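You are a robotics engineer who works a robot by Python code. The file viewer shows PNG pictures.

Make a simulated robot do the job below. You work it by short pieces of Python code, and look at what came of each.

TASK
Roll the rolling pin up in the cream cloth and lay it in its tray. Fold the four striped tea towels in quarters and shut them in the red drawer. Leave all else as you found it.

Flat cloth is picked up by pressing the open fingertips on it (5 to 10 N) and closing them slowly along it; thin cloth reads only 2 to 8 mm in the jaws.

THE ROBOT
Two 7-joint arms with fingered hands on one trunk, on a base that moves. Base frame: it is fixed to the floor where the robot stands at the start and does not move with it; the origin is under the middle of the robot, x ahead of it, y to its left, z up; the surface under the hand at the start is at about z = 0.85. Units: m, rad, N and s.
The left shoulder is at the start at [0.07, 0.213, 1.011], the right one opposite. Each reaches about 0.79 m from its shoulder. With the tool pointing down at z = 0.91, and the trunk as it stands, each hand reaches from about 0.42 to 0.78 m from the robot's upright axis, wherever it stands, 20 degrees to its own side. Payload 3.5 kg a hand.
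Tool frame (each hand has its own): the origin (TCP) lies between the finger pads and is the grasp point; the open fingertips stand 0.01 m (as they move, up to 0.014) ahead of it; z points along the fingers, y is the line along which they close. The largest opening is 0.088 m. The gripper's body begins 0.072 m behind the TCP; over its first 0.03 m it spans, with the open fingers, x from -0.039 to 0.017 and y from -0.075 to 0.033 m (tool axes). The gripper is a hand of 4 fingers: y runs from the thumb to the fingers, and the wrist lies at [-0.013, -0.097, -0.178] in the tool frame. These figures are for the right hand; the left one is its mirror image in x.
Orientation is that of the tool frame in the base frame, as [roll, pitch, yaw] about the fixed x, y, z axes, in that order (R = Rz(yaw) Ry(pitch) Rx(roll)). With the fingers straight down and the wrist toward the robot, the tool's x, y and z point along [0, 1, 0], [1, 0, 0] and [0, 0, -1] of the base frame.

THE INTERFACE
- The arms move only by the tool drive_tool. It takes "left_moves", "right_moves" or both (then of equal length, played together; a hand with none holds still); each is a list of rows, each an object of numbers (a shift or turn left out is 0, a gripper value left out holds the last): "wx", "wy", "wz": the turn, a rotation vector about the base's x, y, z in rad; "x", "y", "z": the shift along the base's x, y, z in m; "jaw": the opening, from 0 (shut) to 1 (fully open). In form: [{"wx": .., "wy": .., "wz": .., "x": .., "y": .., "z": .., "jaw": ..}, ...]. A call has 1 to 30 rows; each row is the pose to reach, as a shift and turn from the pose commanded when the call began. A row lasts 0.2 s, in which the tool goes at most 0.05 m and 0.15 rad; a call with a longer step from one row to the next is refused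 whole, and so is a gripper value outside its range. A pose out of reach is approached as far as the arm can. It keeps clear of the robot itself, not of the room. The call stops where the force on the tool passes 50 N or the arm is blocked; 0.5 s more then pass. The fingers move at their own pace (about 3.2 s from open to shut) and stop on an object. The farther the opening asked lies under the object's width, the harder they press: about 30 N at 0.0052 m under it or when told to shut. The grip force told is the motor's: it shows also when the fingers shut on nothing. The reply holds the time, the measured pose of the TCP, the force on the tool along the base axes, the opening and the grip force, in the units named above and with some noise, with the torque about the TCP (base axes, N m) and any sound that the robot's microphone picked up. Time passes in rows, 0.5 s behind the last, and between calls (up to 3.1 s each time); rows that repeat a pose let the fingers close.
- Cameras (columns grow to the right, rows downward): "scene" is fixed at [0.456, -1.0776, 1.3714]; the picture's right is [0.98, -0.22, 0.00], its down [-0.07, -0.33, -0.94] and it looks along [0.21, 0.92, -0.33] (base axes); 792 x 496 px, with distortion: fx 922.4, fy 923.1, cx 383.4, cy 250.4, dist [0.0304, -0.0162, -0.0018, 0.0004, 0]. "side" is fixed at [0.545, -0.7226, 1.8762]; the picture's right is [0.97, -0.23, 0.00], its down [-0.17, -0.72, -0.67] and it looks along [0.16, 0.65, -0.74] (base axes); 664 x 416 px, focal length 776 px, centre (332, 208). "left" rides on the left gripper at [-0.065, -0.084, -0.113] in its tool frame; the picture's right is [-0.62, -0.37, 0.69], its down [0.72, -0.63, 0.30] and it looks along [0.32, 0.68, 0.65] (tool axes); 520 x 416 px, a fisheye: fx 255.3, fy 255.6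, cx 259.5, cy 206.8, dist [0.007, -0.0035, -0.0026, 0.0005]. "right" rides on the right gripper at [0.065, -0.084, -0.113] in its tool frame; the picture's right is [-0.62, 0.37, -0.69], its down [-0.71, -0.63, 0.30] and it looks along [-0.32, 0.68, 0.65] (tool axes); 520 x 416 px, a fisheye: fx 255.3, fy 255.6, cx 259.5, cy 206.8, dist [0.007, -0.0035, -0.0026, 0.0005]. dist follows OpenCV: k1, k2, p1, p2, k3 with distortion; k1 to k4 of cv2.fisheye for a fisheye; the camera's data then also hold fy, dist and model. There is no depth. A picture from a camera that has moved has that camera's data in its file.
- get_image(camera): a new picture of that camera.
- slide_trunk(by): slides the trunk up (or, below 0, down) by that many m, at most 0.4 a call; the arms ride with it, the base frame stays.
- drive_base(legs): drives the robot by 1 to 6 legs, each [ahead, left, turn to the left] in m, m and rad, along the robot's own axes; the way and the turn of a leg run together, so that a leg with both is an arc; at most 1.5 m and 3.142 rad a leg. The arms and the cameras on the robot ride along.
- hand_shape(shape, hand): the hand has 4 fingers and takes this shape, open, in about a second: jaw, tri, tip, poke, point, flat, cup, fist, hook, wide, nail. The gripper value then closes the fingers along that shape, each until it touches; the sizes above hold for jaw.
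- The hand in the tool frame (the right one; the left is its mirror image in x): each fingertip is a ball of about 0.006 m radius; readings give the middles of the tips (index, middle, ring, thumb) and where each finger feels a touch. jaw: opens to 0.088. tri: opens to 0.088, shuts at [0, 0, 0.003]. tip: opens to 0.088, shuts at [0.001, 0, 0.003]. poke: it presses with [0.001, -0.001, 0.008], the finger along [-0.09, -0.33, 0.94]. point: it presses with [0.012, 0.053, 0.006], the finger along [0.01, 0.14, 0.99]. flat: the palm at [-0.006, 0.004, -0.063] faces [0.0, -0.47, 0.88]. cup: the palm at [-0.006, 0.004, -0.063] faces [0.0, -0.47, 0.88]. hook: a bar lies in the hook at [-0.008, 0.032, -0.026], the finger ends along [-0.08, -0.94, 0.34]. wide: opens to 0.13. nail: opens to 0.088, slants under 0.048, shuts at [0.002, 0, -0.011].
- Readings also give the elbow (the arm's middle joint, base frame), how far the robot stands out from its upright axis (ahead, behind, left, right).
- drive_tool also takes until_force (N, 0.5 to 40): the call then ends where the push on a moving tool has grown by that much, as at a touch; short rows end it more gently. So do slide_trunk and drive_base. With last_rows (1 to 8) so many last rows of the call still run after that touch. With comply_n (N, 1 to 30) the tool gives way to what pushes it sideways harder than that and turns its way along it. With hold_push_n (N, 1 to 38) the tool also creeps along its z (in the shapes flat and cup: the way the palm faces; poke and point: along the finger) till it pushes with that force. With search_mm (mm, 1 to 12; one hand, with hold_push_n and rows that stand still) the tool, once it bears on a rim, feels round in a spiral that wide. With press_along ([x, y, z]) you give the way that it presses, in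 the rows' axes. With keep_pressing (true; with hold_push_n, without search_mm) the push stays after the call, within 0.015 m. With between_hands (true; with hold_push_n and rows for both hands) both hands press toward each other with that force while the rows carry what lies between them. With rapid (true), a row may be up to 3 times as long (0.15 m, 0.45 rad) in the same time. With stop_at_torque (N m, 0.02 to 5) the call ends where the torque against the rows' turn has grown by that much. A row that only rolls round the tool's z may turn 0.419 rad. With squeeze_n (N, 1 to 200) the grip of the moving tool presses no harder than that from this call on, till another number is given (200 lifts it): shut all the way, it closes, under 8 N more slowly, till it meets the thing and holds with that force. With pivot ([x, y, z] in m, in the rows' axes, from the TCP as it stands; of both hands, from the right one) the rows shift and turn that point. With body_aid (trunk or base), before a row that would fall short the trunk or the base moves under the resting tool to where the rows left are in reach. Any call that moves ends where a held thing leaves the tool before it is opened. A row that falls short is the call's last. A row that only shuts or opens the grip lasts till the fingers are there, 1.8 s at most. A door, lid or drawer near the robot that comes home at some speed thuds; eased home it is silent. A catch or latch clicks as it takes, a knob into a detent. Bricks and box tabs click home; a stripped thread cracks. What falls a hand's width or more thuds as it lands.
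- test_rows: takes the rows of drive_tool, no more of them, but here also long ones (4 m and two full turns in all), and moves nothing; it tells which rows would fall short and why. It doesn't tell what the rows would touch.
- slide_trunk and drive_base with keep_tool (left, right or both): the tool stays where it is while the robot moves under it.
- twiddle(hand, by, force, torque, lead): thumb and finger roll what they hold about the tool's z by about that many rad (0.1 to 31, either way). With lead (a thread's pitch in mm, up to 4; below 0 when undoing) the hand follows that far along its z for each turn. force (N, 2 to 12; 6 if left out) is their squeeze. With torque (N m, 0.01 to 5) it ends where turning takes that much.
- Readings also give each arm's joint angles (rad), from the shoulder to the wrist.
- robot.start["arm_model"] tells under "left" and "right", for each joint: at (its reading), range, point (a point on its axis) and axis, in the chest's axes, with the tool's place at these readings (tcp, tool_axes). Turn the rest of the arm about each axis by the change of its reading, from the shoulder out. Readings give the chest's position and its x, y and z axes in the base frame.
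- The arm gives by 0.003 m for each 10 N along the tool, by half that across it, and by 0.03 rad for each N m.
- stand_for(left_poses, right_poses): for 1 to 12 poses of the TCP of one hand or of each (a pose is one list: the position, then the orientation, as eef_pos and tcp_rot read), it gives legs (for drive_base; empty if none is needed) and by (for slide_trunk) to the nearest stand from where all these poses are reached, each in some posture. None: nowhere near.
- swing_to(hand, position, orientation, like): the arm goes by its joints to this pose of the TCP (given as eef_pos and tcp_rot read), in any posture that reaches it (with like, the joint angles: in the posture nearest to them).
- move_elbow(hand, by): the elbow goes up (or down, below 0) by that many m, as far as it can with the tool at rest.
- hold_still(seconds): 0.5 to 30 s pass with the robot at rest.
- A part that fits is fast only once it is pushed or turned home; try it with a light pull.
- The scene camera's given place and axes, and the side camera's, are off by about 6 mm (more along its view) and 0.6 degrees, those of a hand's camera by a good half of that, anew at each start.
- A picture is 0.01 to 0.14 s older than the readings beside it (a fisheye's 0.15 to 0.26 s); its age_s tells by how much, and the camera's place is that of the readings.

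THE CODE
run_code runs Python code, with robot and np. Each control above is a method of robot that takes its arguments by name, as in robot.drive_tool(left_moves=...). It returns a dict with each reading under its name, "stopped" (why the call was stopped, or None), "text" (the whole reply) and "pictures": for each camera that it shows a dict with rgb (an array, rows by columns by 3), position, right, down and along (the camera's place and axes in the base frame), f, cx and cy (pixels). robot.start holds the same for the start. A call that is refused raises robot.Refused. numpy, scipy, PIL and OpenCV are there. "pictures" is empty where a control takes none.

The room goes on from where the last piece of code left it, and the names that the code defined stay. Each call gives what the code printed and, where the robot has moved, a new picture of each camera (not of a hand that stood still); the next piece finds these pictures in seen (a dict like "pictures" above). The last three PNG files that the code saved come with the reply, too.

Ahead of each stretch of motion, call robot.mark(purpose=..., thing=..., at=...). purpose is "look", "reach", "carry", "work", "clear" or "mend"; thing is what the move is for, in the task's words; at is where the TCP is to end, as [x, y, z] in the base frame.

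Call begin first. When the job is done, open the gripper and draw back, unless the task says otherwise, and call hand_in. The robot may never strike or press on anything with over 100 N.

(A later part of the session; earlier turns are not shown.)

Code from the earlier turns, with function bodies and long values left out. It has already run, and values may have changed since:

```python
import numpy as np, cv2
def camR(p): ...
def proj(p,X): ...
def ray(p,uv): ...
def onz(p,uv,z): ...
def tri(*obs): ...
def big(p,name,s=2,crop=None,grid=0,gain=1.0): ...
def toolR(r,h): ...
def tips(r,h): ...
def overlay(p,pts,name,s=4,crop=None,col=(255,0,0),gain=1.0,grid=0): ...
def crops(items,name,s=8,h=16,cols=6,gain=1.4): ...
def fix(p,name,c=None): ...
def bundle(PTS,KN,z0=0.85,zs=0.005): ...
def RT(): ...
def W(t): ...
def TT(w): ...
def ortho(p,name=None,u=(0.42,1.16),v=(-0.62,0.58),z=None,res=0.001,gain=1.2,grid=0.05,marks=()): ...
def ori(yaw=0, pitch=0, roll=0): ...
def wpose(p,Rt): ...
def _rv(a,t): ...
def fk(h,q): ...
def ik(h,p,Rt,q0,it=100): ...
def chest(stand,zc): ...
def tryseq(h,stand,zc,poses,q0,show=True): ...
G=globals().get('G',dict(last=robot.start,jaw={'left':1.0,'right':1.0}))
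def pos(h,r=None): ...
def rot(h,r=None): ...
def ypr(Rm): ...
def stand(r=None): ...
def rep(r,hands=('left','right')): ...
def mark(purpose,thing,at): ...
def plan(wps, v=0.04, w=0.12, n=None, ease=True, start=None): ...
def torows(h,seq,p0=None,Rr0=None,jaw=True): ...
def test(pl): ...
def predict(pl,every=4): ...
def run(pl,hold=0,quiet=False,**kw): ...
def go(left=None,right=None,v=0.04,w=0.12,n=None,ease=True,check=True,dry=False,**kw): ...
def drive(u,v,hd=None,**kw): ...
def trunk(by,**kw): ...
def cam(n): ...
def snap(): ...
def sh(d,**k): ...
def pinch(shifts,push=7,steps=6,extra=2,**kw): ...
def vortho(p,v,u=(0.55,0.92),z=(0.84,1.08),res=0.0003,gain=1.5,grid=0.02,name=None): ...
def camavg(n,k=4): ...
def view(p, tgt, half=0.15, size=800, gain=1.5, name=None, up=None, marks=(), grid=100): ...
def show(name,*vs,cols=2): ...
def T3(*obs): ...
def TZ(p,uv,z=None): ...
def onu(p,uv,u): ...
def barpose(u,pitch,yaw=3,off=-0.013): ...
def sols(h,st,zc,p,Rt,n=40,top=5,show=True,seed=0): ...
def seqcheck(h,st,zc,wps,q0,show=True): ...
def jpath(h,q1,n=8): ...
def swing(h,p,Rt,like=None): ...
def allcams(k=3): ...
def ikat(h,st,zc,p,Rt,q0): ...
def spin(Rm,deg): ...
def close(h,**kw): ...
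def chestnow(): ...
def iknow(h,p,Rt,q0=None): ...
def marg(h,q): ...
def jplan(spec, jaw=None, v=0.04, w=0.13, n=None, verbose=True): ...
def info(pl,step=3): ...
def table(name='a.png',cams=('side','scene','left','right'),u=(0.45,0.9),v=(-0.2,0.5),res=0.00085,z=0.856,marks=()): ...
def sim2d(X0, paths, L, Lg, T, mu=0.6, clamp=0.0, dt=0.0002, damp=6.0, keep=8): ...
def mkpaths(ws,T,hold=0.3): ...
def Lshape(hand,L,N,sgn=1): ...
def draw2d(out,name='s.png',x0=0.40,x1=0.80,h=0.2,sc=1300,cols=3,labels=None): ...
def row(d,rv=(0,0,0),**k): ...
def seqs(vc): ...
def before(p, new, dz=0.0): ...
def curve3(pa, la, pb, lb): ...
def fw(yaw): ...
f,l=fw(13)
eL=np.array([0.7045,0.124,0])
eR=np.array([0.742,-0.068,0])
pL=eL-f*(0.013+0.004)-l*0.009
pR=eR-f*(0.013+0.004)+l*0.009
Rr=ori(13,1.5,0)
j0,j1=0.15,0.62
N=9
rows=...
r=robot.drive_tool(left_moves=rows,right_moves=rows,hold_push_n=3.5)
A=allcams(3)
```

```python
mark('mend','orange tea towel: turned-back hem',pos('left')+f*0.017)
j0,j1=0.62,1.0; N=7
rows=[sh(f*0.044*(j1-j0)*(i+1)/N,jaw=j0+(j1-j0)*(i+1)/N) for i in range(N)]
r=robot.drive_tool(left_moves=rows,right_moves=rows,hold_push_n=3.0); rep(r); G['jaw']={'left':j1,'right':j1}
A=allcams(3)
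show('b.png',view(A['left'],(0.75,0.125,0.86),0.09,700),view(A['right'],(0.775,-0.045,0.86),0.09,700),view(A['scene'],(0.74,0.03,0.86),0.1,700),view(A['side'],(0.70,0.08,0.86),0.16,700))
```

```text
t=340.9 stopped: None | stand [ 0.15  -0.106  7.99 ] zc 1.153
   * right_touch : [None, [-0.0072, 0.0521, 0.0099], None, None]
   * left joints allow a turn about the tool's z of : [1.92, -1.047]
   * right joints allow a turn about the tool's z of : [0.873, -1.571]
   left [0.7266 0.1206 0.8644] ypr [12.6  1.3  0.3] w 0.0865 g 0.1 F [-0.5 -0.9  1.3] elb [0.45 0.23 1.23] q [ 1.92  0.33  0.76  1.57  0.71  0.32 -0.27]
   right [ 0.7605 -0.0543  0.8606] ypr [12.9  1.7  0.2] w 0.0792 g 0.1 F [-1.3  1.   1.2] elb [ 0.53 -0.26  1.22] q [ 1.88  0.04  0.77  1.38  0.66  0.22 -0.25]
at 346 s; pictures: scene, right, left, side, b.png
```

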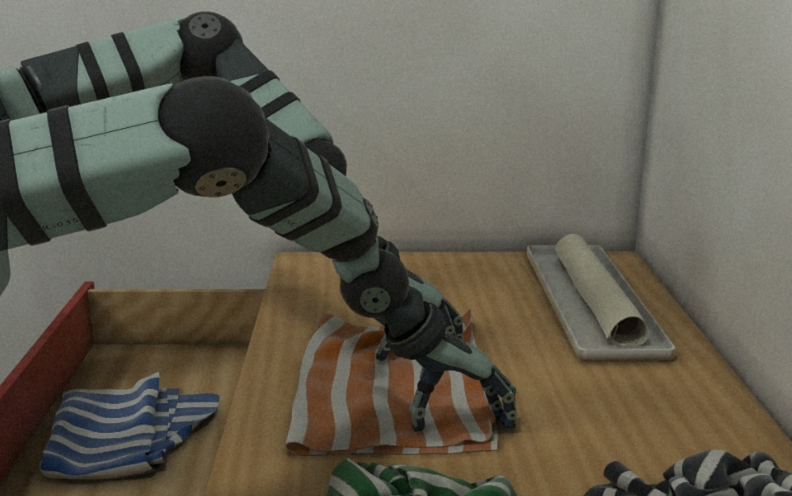

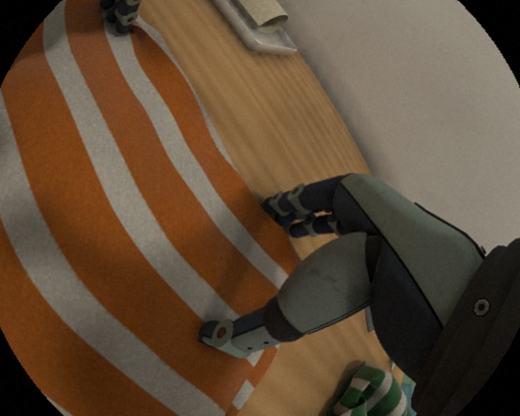

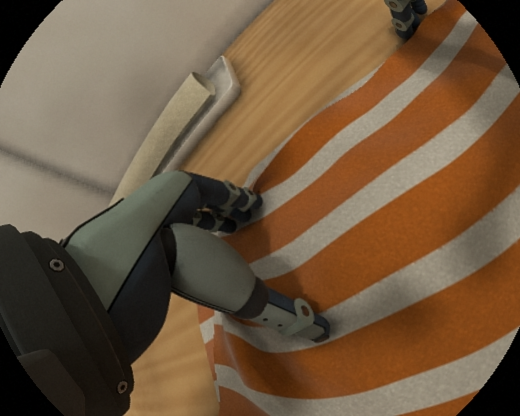

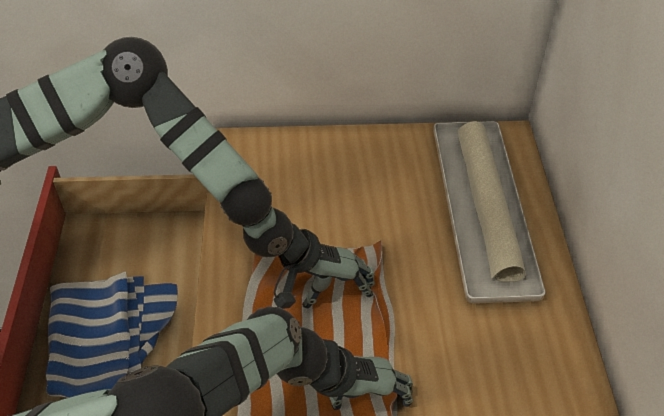

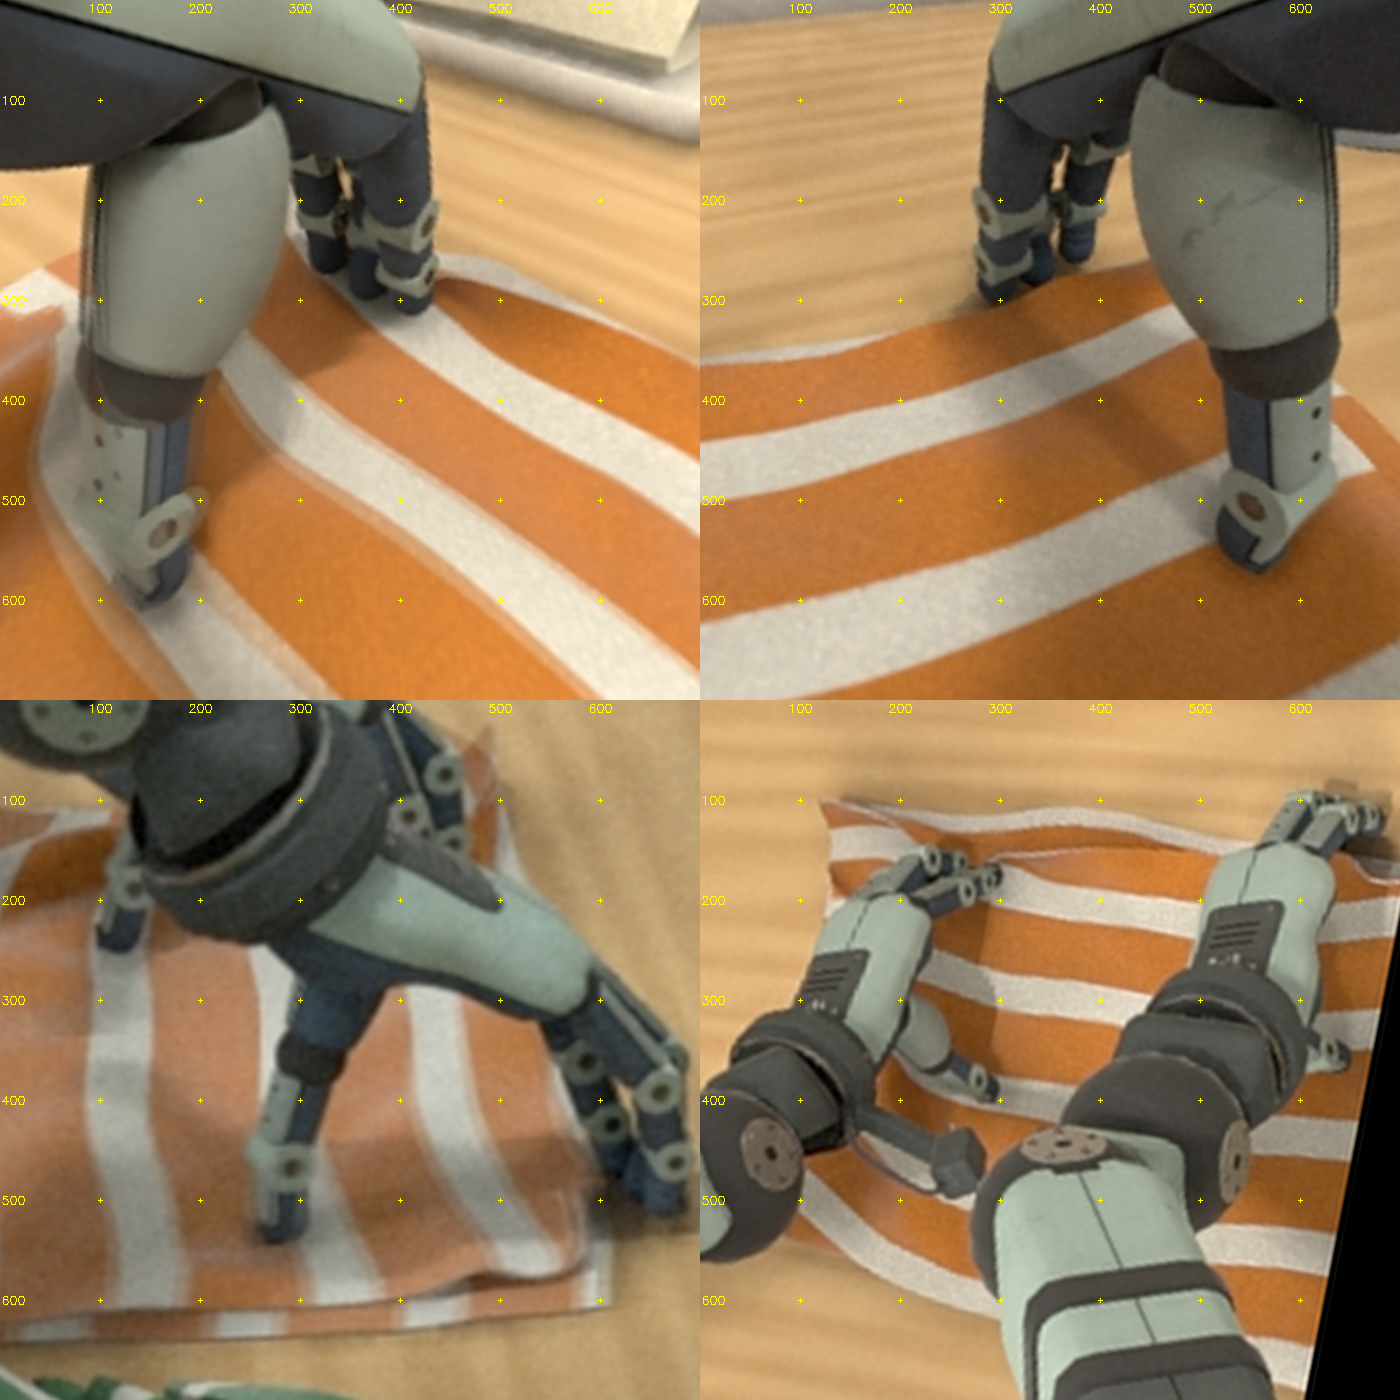

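```python
RL=ori(-90,0,0); RR=ori(90,0,0)
st=stand(); qL=G['last']['left_joint angles']; qR=G['last']['right_joint angles']
for nm,(uL,uR) in {'left near':(0.595,0.745),'right near':(0.745,0.595)}.items():
    print(nm)
    for zc in (1.153,1.2):
        q1,_,_=seqcheck('left',st,zc,[((uL,0.1,0.96),ori(-45)),((uL,0.05,0.9),RL),((uL,0.05,0.862),RL),((uL,0.05,1.06),RL)],qL)
        q2,_,_=seqcheck('right',st,zc,[((uR,-0.03,0.96),ori(50)),((uR,0.05,0.9),RR),((uR,0.05,0.862),RR),((uR,0.05,1.06),RR)],qR)
        for s2 in [(-0.07,-0.12,8),(-0.05,-0.2,8),(-0.1,-0.15,0)]:
            d=-0.335
            seqcheck('left',s2,zc,[((uL+d,0.0,1.0),RL),((uL+d,-0.03,0.9),RL),((uL+d,-0.15,0.87),RL),((uL+d,-0.238,0.77),RL)],q1)
            seqcheck('right',s2,zc,[((uR+d,0.0,1.0),RR),((uR+d,-0.03,0.9),RR),((uR+d,-0.15,0.87),RR),((uR+d,-0.238,0.77),RR)],q2)
```

```text
left near
   left (np.float64(0.15041113846730583), np.float64(-0.10612318043184045), np.float64(7.990365890675814)) 1.153 err 0.0001 margin 0.43 (j4) elbow max v 0.33 end q [ 2.38  0.54  0.77  1.7   0.34 -0.9  -1.68] [0.36 0.28 1.33]
   right (np.float64(0.15041113846730583), np.float64(-0.10612318043184045), np.float64(7.990365890675814)) 1.153 err 0.0002 margin 0.22 (j2) elbow max v -0.20 end q [ 1.97 -0.14  0.73  0.6   0.11 -1.11 -1.2 ] [ 0.51 -0.21  1.25]
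   left (-0.07, -0.12, 8) 1.153 err 0.0001 margin 0.23 (j2) elbow max v 0.30 end q [ 1.63 -0.17  0.85  1.65  0.2   0.05 -1.49] [0.26 0.07 1.15]
   right (-0.07, -0.12, 8) 1.153 err 0.0001 margin 0.37 (j2) elbow max v -0.25 end q [ 1.83  0.58  0.35  1.63 -0.15 -0.39 -1.82] [ 0.3  -0.44  1.19]
   left (-0.05, -0.2, 8) 1.153 err 0.0001 margin 0.22 (j4) elbow max v 0.26 end q [ 1.66  0.07  0.8   1.91  0.16  0.13 -1.63] [0.28 0.06 1.16]
   right (-0.05, -0.2, 8) 1.153 err 0.0001 margin 0.31 (j2) elbow max v -0.32 end q [ 1.81  0.41  0.42  1.69 -0.14 -0.23 -1.68] [ 0.33 -0.47  1.19]
   left (-0.1, -0.15, 0) 1.153 err 0.0002 margin 0.27 (j4) elbow max v 0.29 end q [ 1.66  0.07  0.8   1.75  0.16  0.07 -1.54] [0.26 0.06 1.16]
   right (-0.1, -0.15, 0) 1.153 err 0.0001 margin 0.26 (j2) elbow max v -0.30 end q [ 1.71  0.29  0.46  1.32 -0.16 -0.53 -1.68] [ 0.25 -0.43  1.17]
   left (np.float64(0.15041113846730583), np.float64(-0.10612318043184045), np.float64(7.990365890675814)) 1.2 err 0.0001 margin 0.45 (j4) elbow max v 0.33 end q [ 2.32  0.53  0.7   1.74  0.26 -0.8  -1.7 ] [0.38 0.28 1.36]
   right (np.float64(0.15041113846730583), np.float64(-0.10612318043184045), np.float64(7.990365890675814)) 1.2 err 0.0030 margin 0.13 (j2) elbow max v -0.18 end q [ 1.91 -0.12  0.72  0.68  0.1  -1.01 -1.23] [ 0.52 -0.21  1.28]
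   left (-0.07, -0.12, 8) 1.2 err 0.0002 margin 0.20 (j2) elbow max v 0.29 end q [ 1.5  -0.2   0.79  1.53  0.15  0.05 -1.57] [0.26 0.06 1.16]
   right (-0.07, -0.12, 8) 1.2 err 0.0001 margin 0.37 (j2) elbow max v -0.25 end q [ 1.67  0.54  0.36  1.5  -0.22 -0.38 -1.82] [ 0.3  -0.43  1.2 ]
   left (-0.05, -0.2, 8) 1.2 err 0.0002 margin 0.23 (j4) elbow max v 0.25 end q [ 1.53  0.04  0.74  1.79  0.11  0.13 -1.72] [0.28 0.06 1.17]
   right (-0.05, -0.2, 8) 1.2 err 0.0001 margin 0.32 (j2) elbow max v -0.32 end q [ 1.67  0.37  0.41  1.56 -0.2  -0.22 -1.7 ] [ 0.34 -0.46  1.2 ]
   left (-0.1, -0.15, 0) 1.2 err 0.0001 margin 0.27 (j4) elbow max v 0.28 end q [ 1.53  0.04  0.75  1.63  0.11  0.07 -1.62] [0.26 0.05 1.17]
   right (-0.1, -0.15, 0) 1.2 err 0.0001 margin 0.24 (j2) elbow max v -0.30 end q [ 1.57  0.25  0.46  1.18 -0.2  -0.54 -1.7 ] [ 0.26 -0.42  1.17]
right near
   left (np.float64(0.15041113846730583), np.float64(-0.10612318043184045), np.float64(7.990365890675814)) 1.153 err 0.0002 margin 0.49 (j2) elbow max v 0.26 end q [ 1.97  0.11  0.67  0.64  0.05 -1.4  -1.57] [0.46 0.17 1.25]
   right (np.float64(0.15041113846730583), np.float64(-0.10612318043184045), np.float64(7.990365890675814)) 1.153 err 0.0002 margin 0.45 (j2) elbow max v -0.26 end q [ 2.28  0.14  0.99  1.59  0.32 -0.56 -1.12] [ 0.48 -0.29  1.33]
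   left (-0.07, -0.12, 8) 1.153 err 0.0001 margin 0.08 (j2) elbow max v 0.22 end q [ 1.53 -0.33  0.7   0.9   0.09 -0.52 -1.5 ] [0.25 0.03 1.12]
   right (-0.07, -0.12, 8) 1.153 err 0.0002 margin 0.15 (j4) elbow max v -0.32 end q [ 1.86  0.87  0.37  2.19  0.03  0.03 -2.08] [ 0.25 -0.51  1.19]
   left (-0.05, -0.2, 8) 1.153 err 0.0002 margin 0.32 (j2) elbow max v 0.18 end q [ 1.64 -0.08  0.68  1.27  0.03 -0.39 -1.58] [0.28 0.02 1.15]
   right (-0.05, -0.2, 8) 1.153 err 0.0001 margin 0.19 (j4) elbow max v -0.33 end q [ 1.77  0.56  0.46  2.22 -0.06  0.25 -1.86] [ 0.32 -0.51  1.18]
   left (-0.1, -0.15, 0) 1.153 err 0.0002 margin 0.32 (j2) elbow max v 0.20 end q [ 1.58 -0.08  0.68  1.04  0.04 -0.49 -1.52] [0.26 0.02 1.13]
   right (-0.1, -0.15, 0) 1.153 err 0.0001 margin 0.40 (j2) elbow max v -0.34 end q [ 1.82  0.5   0.47  1.99 -0.04 -0.06 -1.88] [ 0.23 -0.49  1.19]
   left (np.float64(0.15041113846730583), np.float64(-0.10612318043184045), np.float64(7.990365890675814)) 1.2 err 0.0010 margin 0.16 (j4) elbow max v 0.26 end q [ 1.92  0.13  0.68  0.71  0.13 -1.3  -1.68] [0.47 0.17 1.28]
   right (np.float64(0.15041113846730583), np.float64(-0.10612318043184045), np.float64(7.990365890675814)) 1.2 err 0.0001 margin 0.41 (j2) elbow max v -0.25 end q [ 2.22  0.12  0.92  1.62  0.25 -0.46 -1.14] [ 0.49 -0.28  1.37]
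   left (-0.07, -0.12, 8) 1.2 err 0.0002 margin 0.04 (j2) elbow max v 0.22 end q [ 1.33 -0.36  0.76  0.67  0.21 -0.57 -1.7 ] [0.24 0.01 1.12]
   right (-0.07, -0.12, 8) 1.2 err 0.0002 margin 0.24 (j4) elbow max v -0.31 end q [ 1.71  0.74  0.31  2.06 -0.16  0.04 -2.1 ] [ 0.28 -0.48  1.2 ]
   left (-0.05, -0.2, 8) 1.2 err 0.0002 margin 0.31 (j2) elbow max v 0.19 end q [ 1.48 -0.09  0.71  1.13  0.08 -0.4  -1.69] [0.28 0.01 1.15]
   right (-0.05, -0.2, 8) 1.2 err 0.0001 margin 0.28 (j4) elbow max v -0.32 end q [ 1.65  0.45  0.37  2.09 -0.23  0.26 -1.89] [ 0.33 -0.48  1.2 ]
   left (-0.1, -0.15, 0) 1.2 err 0.0002 margin 0.29 (j2) elbow max v 0.20 end q [ 1.41 -0.11  0.72  0.86  0.09 -0.52 -1.63] [0.25 0.01 1.13]
   right (-0.1, -0.15, 0) 1.2 err 0.0001 margin 0.35 (j2) elbow max v -0.32 end q [ 1.69  0.41  0.4   1.86 -0.17 -0.05 -1.89] [ 0.24 -0.47  1.21]
at 346 s; pictures: none, as the robot has not moved
```

```python
mark('reach','orange tea towel',(0.61,0.05,0.93))
pl=go(left=[((0.727,0.122,0.89),None,1.0),((0.675,0.115,0.935),ori(-35),0.92),((0.61,0.075,0.94),ori(-88),0.85)],
      right=[((0.762,-0.054,0.888),None,1.0),((0.765,-0.025,0.93),ori(50),0.92),((0.755,0.03,0.94),ori(92),0.85)],v=0.03,w=0.135)
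A=allcams(3)
table(u=(0.52,0.86),v=(-0.17,0.28),res=0.00065,z=0.857)
```

```text
t=351.6 stopped: None | stand [ 0.15  -0.106  7.99 ] zc 1.152
   * left joints allow a turn about the tool's z of : [1.92, -3.316]
   * right joints allow a turn about the tool's z of : [1.745, 0.0]
   left [0.6092 0.0743 0.9397] ypr [-87.6   0.    0. ] w 0.0749 g 0.2 F [ 0.  -0.1  0. ] elb [0.39 0.28 1.29] q [ 2.2   0.53  0.58  1.71  0.16 -0.71 -1.78]
   right [0.7559 0.0298 0.9393] ypr [92.2 -0.1  0. ] w 0.0736 g 0.1 F [-1.   0.9 -0.4] elb [ 0.53 -0.23  1.19] q [ 1.79 -0.1   0.65  0.68 -0.01 -0.94 -1.27]
at 352 s; pictures: scene, right, left, side, a.png
```

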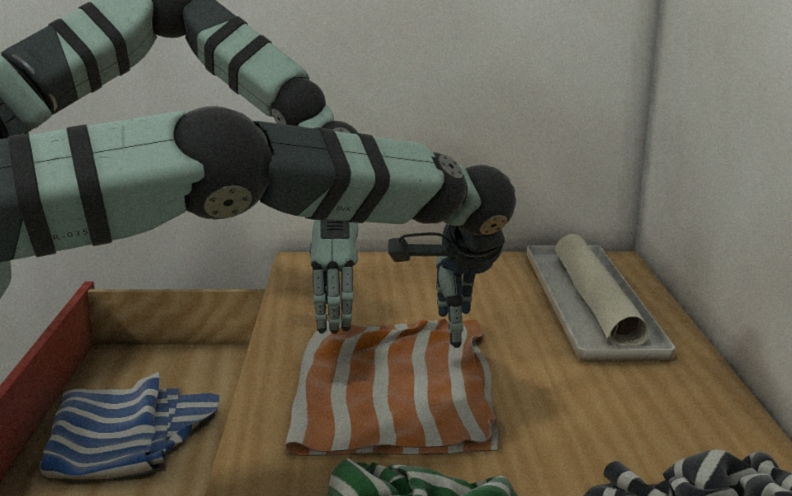

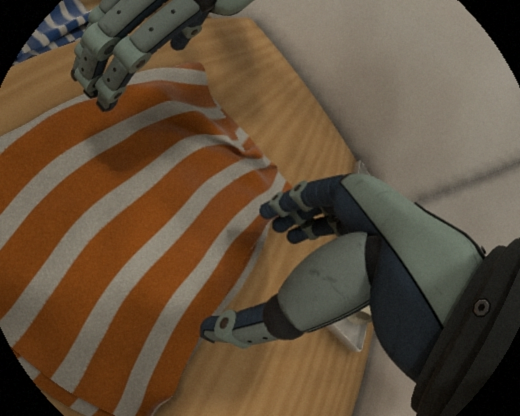

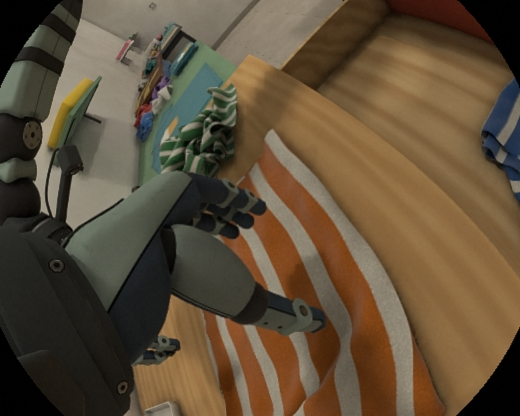

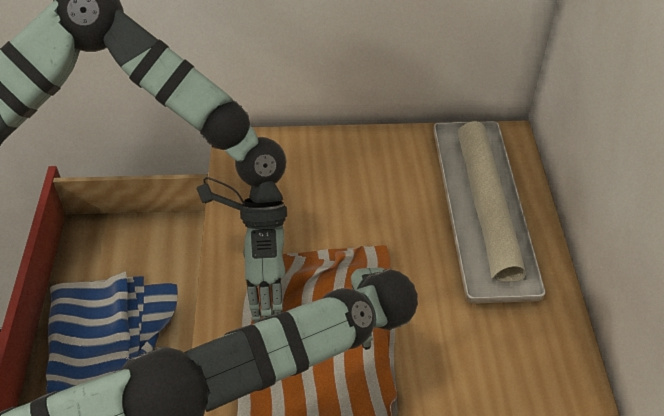

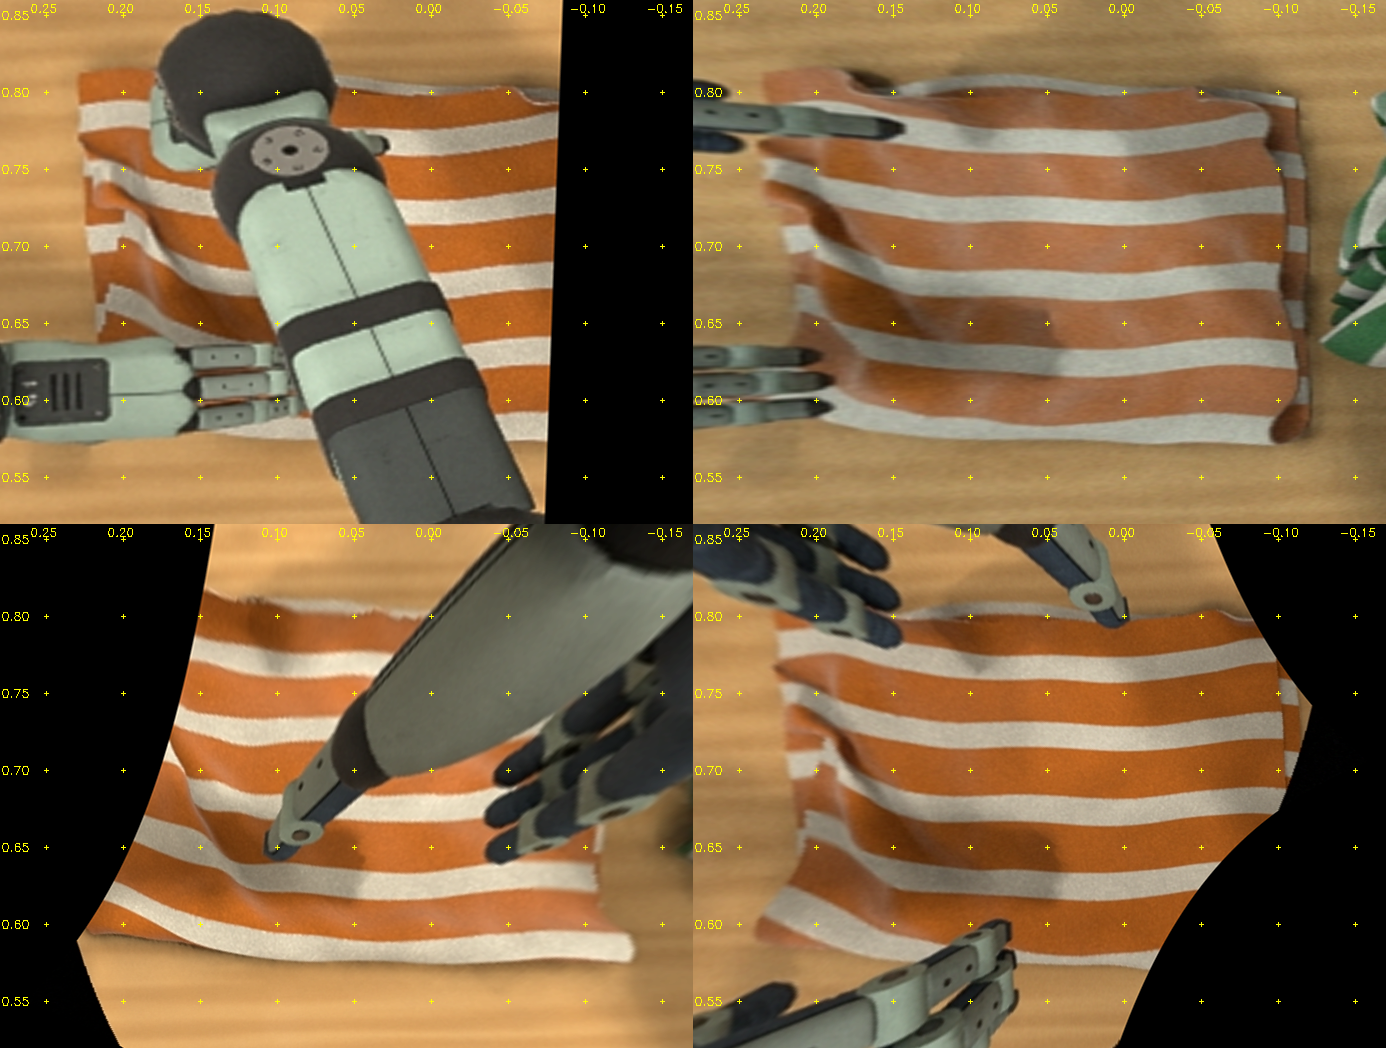

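```python
pL=np.array([0.606,0.061,0.8665]); pR=np.array([0.763,0.064,0.864])
mark('reach','orange tea towel',pL)
go(left=[((0.606,0.062,0.89),ori(-90,0.5),0.85),(pL,ori(-90,0.5),0.85)],right=[((0.763,0.061,0.888),ori(90,0.5),0.85),(pR,ori(90,0.5),0.85)],v=[0.03,0.014])
r=G['last']; print(TT(tips(r,'left')).round(4),TT(tips(r,'right')).round(4))
A=allcams(3)
show('b.png',view(A['left'],(0.61,0.06,0.86),0.09,700),view(A['right'],(0.765,0.06,0.86),0.09,700),view(A['scene'],(0.69,0.05,0.86),0.14,700),view(A['side'],(0.70,0.08,0.86),0.18,700))
```

```text
NOT RUN ['right hand would fall short: row 3, 4, 5 (row 3: the arm is stretched; short by 0.019 m and 0.017 rad; the last pose is in reach with the trunk moved by -0.1 m; with body_aid the robot looks for a place from which the rows are in reach)']
Traceback (most recent call last):
  File "code189", line 3, in <module>
    go(left=[((0.606,0.062,0.89),ori(-90,0.5),0.85),(pL,ori(-90,0.5),0.85)],right=[((0.763,0.061,0.888),ori(90,0.5),0.85),(pR,ori(90,0.5),0.85)],v=[0.03,0.014])
    ~~^^^^^^^^^^^^^^^^^^^^^^^^^^^^^^^^^^^^^^^^^^^^^^^^^^^^^^^^^^^^^^^^^^^^^^^^^^^^^^^^^^^^^^^^^^^^^^^^^^^^^^^^^^^^^^^^^^^^^^^^^^^^^^^^^^^^^^^^^^^^^^^^^^^^^^^^^^
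RuntimeError: short
at 352 s; pictures: scene, side
```

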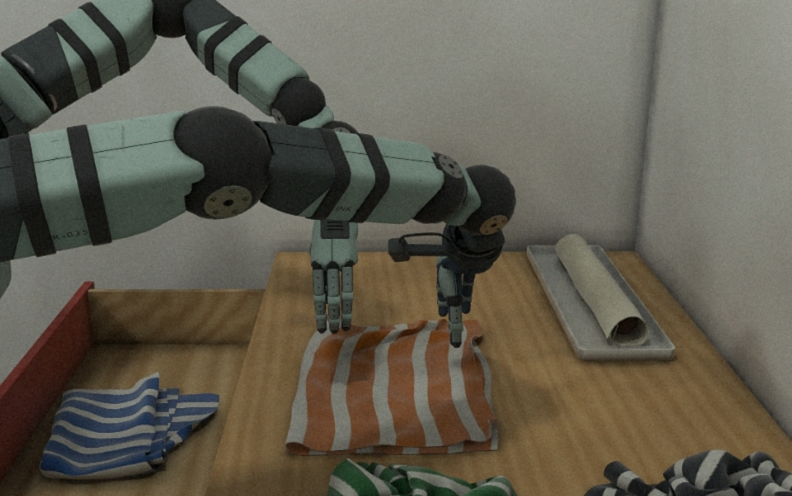

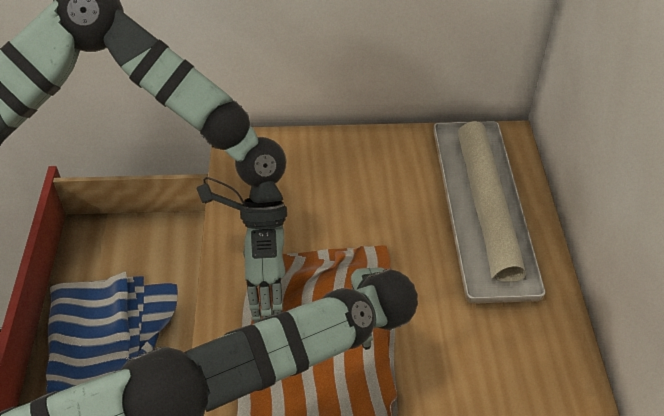

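```python
pR=np.array([0.762,0.064,0.864])
for ro in (-6,-8,-10):
    RRl=ori(90,0.5,ro)
    pl=plan({'left':[((0.606,0.062,0.89),ori(-90,0.5),0.85),(pL,ori(-90,0.5),0.85)],'right':[((0.762,0.061,0.888),RRl,0.85),(pR-[0,0,0.01],RRl,0.85)]},v=[0.03,0.014])
    print(ro,RRl[:,2].round(2),test(pl))
```

```text
-6 [ 0.1   0.01 -0.99] ['every row is in reach']
-8 [ 0.14  0.01 -0.99] ['every row is in reach']
-10 [ 0.17  0.01 -0.98] ['every row is in reach']
at 352 s; pictures: scene, side
```

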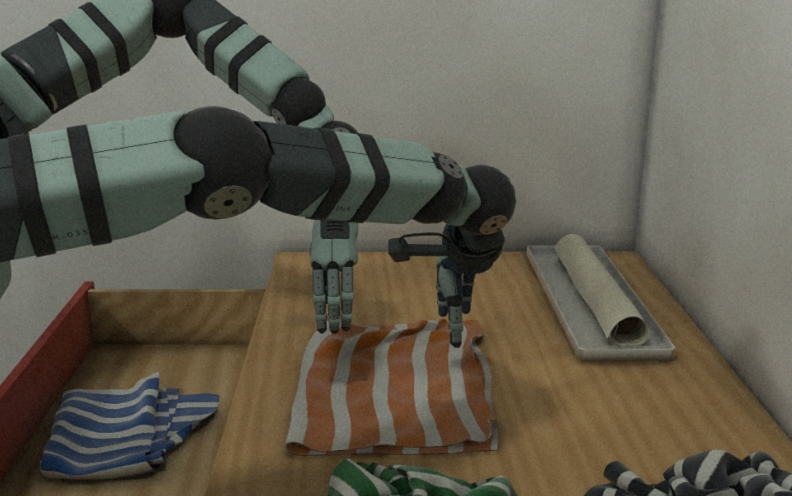

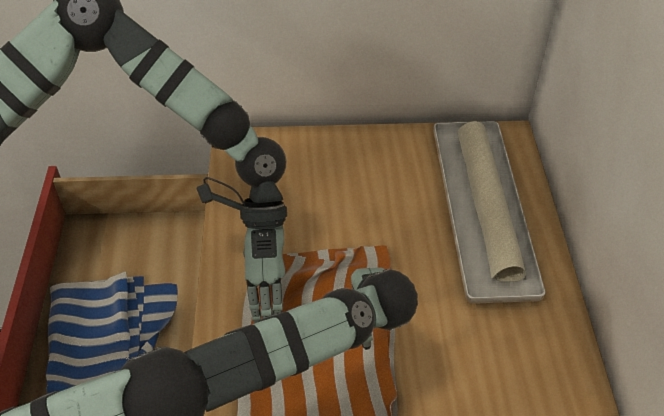

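```python
RRl=ori(90,0,-6.5)
mark('reach','orange tea towel',pL)
go(left=[((0.606,0.062,0.89),ori(-90,0),0.85),(pL,ori(-90,0),0.85)],right=[((0.762,0.061,0.888),RRl,0.85),(pR,RRl,0.85)],v=[0.03,0.014])
r=G['last']; print(TT(tips(r,'left')).round(4),TT(tips(r,'right')).round(4))
A=allcams(3)
show('b.png',view(A['left'],(0.61,0.06,0.86),0.09,700),view(A['right'],(0.765,0.06,0.86),0.09,700),view(A['scene'],(0.69,0.05,0.86),0.14,700),view(A['side'],(0.70,0.08,0.86),0.18,700))
```

```text
t=353.7 stopped: None | stand [ 0.15  -0.106  7.99 ] zc 1.152
   * left joints allow a turn about the tool's z of : [1.745, -2.793]
   * right joints allow a turn about the tool's z of : [1.222, 0.0]
   left [0.606  0.0609 0.8664] ypr [-89.9   0.   -0.2] w 0.0749 g 0.0 F [-0.1 -0.3  0.2] elb [0.42 0.27 1.24] q [ 2.    0.48  0.58  1.65  0.11 -0.61 -1.86]
   right [0.7615 0.0639 0.8634] ypr [89.9 -0.1 -6.7] w 0.0736 g 0.1 F [-0.8  1.  -0.1] elb [ 0.52 -0.2   1.14] q [ 1.62 -0.21  0.57  0.56 -0.02 -0.75 -1.3 ]
[[0.601  0.0181 0.8628]
 [0.6155 0.018  0.8632]
 [0.6288 0.0172 0.8666]
 [0.6064 0.1049 0.8641]] [[0.7568 0.1078 0.8602]
 [0.7703 0.1074 0.8614]
 [0.7846 0.1081 0.8652]
 [0.7611 0.0191 0.8614]]
at 354 s; pictures: scene, right, left, side, b.png
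```

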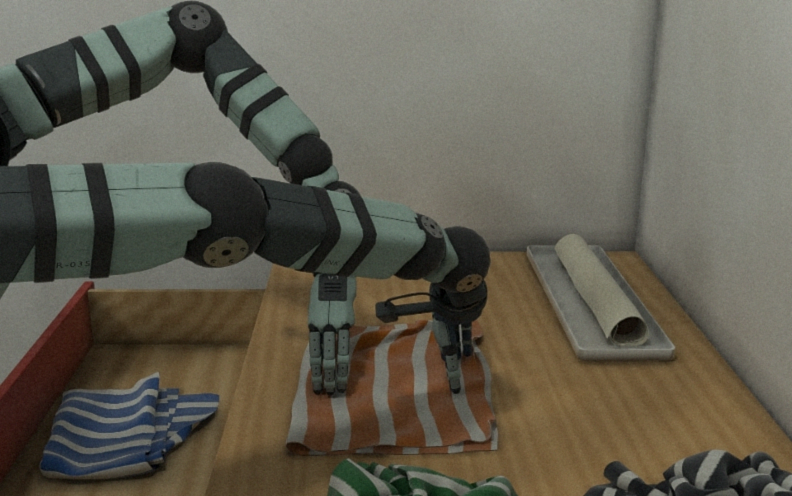

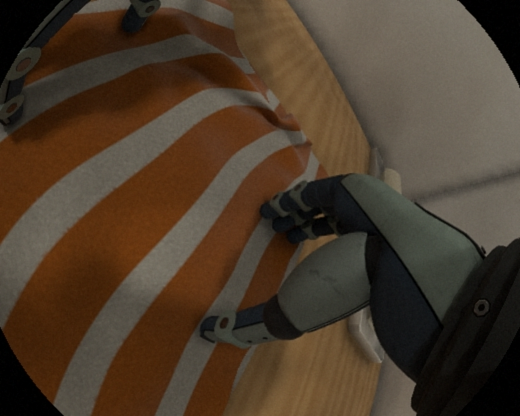

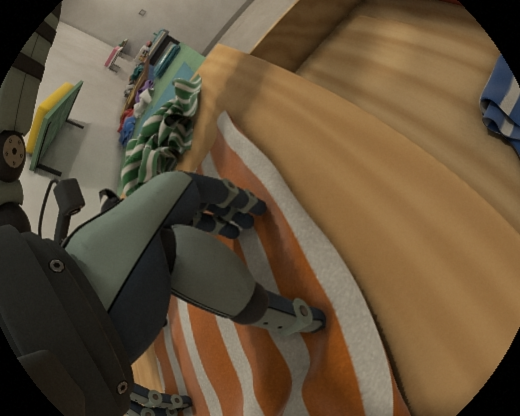

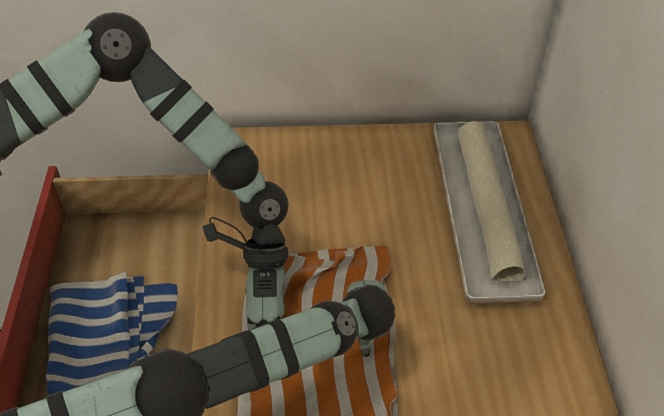

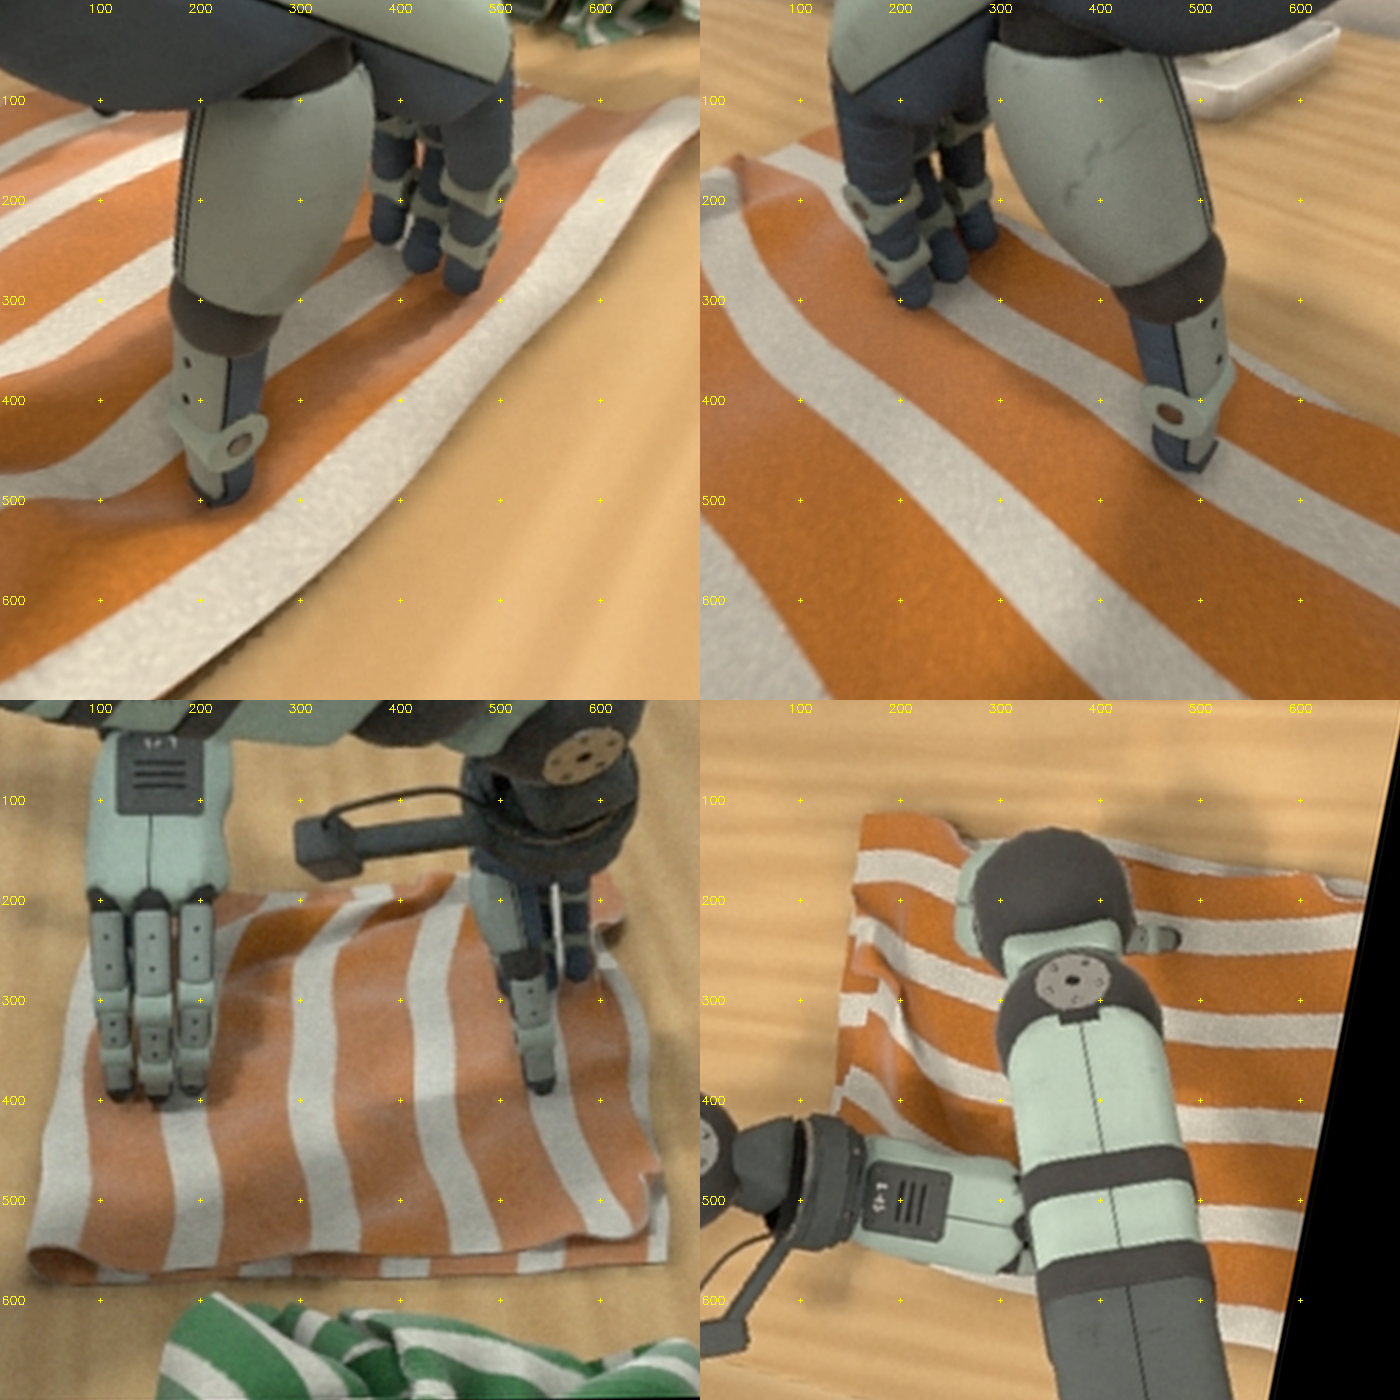

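```python
def pinch2(shifts,push=8,steps=15,pre=4,extra=3,dz=-0.003,**kw):
    mv={}
    for h,d in shifts.items():
        j0=G['jaw'][h]; d=np.array(d,float); z=np.array([0,0,dz])
        mv[h+'_moves']=[sh(z*min(1,(i+1)/2)) for i in range(pre)]+[sh(z+d*(i+1)/steps,jaw=float(j0*(1-(i+1)/steps))) for i in range(steps)]+[sh(z+d,jaw=0.0)]*extra
        G['jaw'][h]=0.0
    r=robot.drive_tool(**mv,hold_push_n=push,**kw); return rep(r,list(shifts))
mark('reach','orange tea towel',pL-[0,0,0.004])
r=pinch2({'left':(0,0,0),'right':(0,0,0)})
print(r['left_fingertips'],r['right_fingertips'])
A=allcams(3)
show('b.png',view(A['left'],(0.61,0.06,0.87),0.09,700),view(A['right'],(0.765,0.06,0.87),0.09,700),view(A['scene'],(0.69,0.05,0.87),0.14,700),view(A['side'],(0.70,0.08,0.86),0.18,700))
```

```text
t=365.0 stopped: None | stand [ 0.15  -0.106  7.99 ] zc 1.152
   * left_mean force : [-0.35, -0.47, 8.0]
   * right_mean force : [-0.95, 1.37, 7.94]
   * left joints allow a turn about the tool's z of : [1.745, -2.793]
   * right joints allow a turn about the tool's z of : [1.222, 0.0]
   left [0.6076 0.0592 0.8649] ypr [-89.9   0.3   0.2] w 0.0059 g 29.8 F [ 1.8 -1.3  8.6] elb [0.43 0.26 1.24] q [ 1.99  0.47  0.57  1.64  0.1  -0.61 -1.86]
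   right [0.762  0.0645 0.8635] ypr [90.   0.3 -6.9] w 0.005 g 30.0 F [-1.5  1.8  9. ] elb [ 0.52 -0.19  1.13] q [ 1.6  -0.22  0.57  0.52 -0.03 -0.76 -1.3 ]
[[-0.0062, 0.0101, 0.0031], [0.0104, 0.0106, 0.0032], [0.0227, 0.0076, -0.0002], [-0.001, -0.001, -0.0008]] [[0.0051, 0.0087, 0.0023], [-0.0088, 0.0077, 0.0038], [-0.0243, 0.0047, 0.0008], [0.0017, -0.0042, 0.0007]]
at 365 s; pictures: scene, right, left, side, b.png
```

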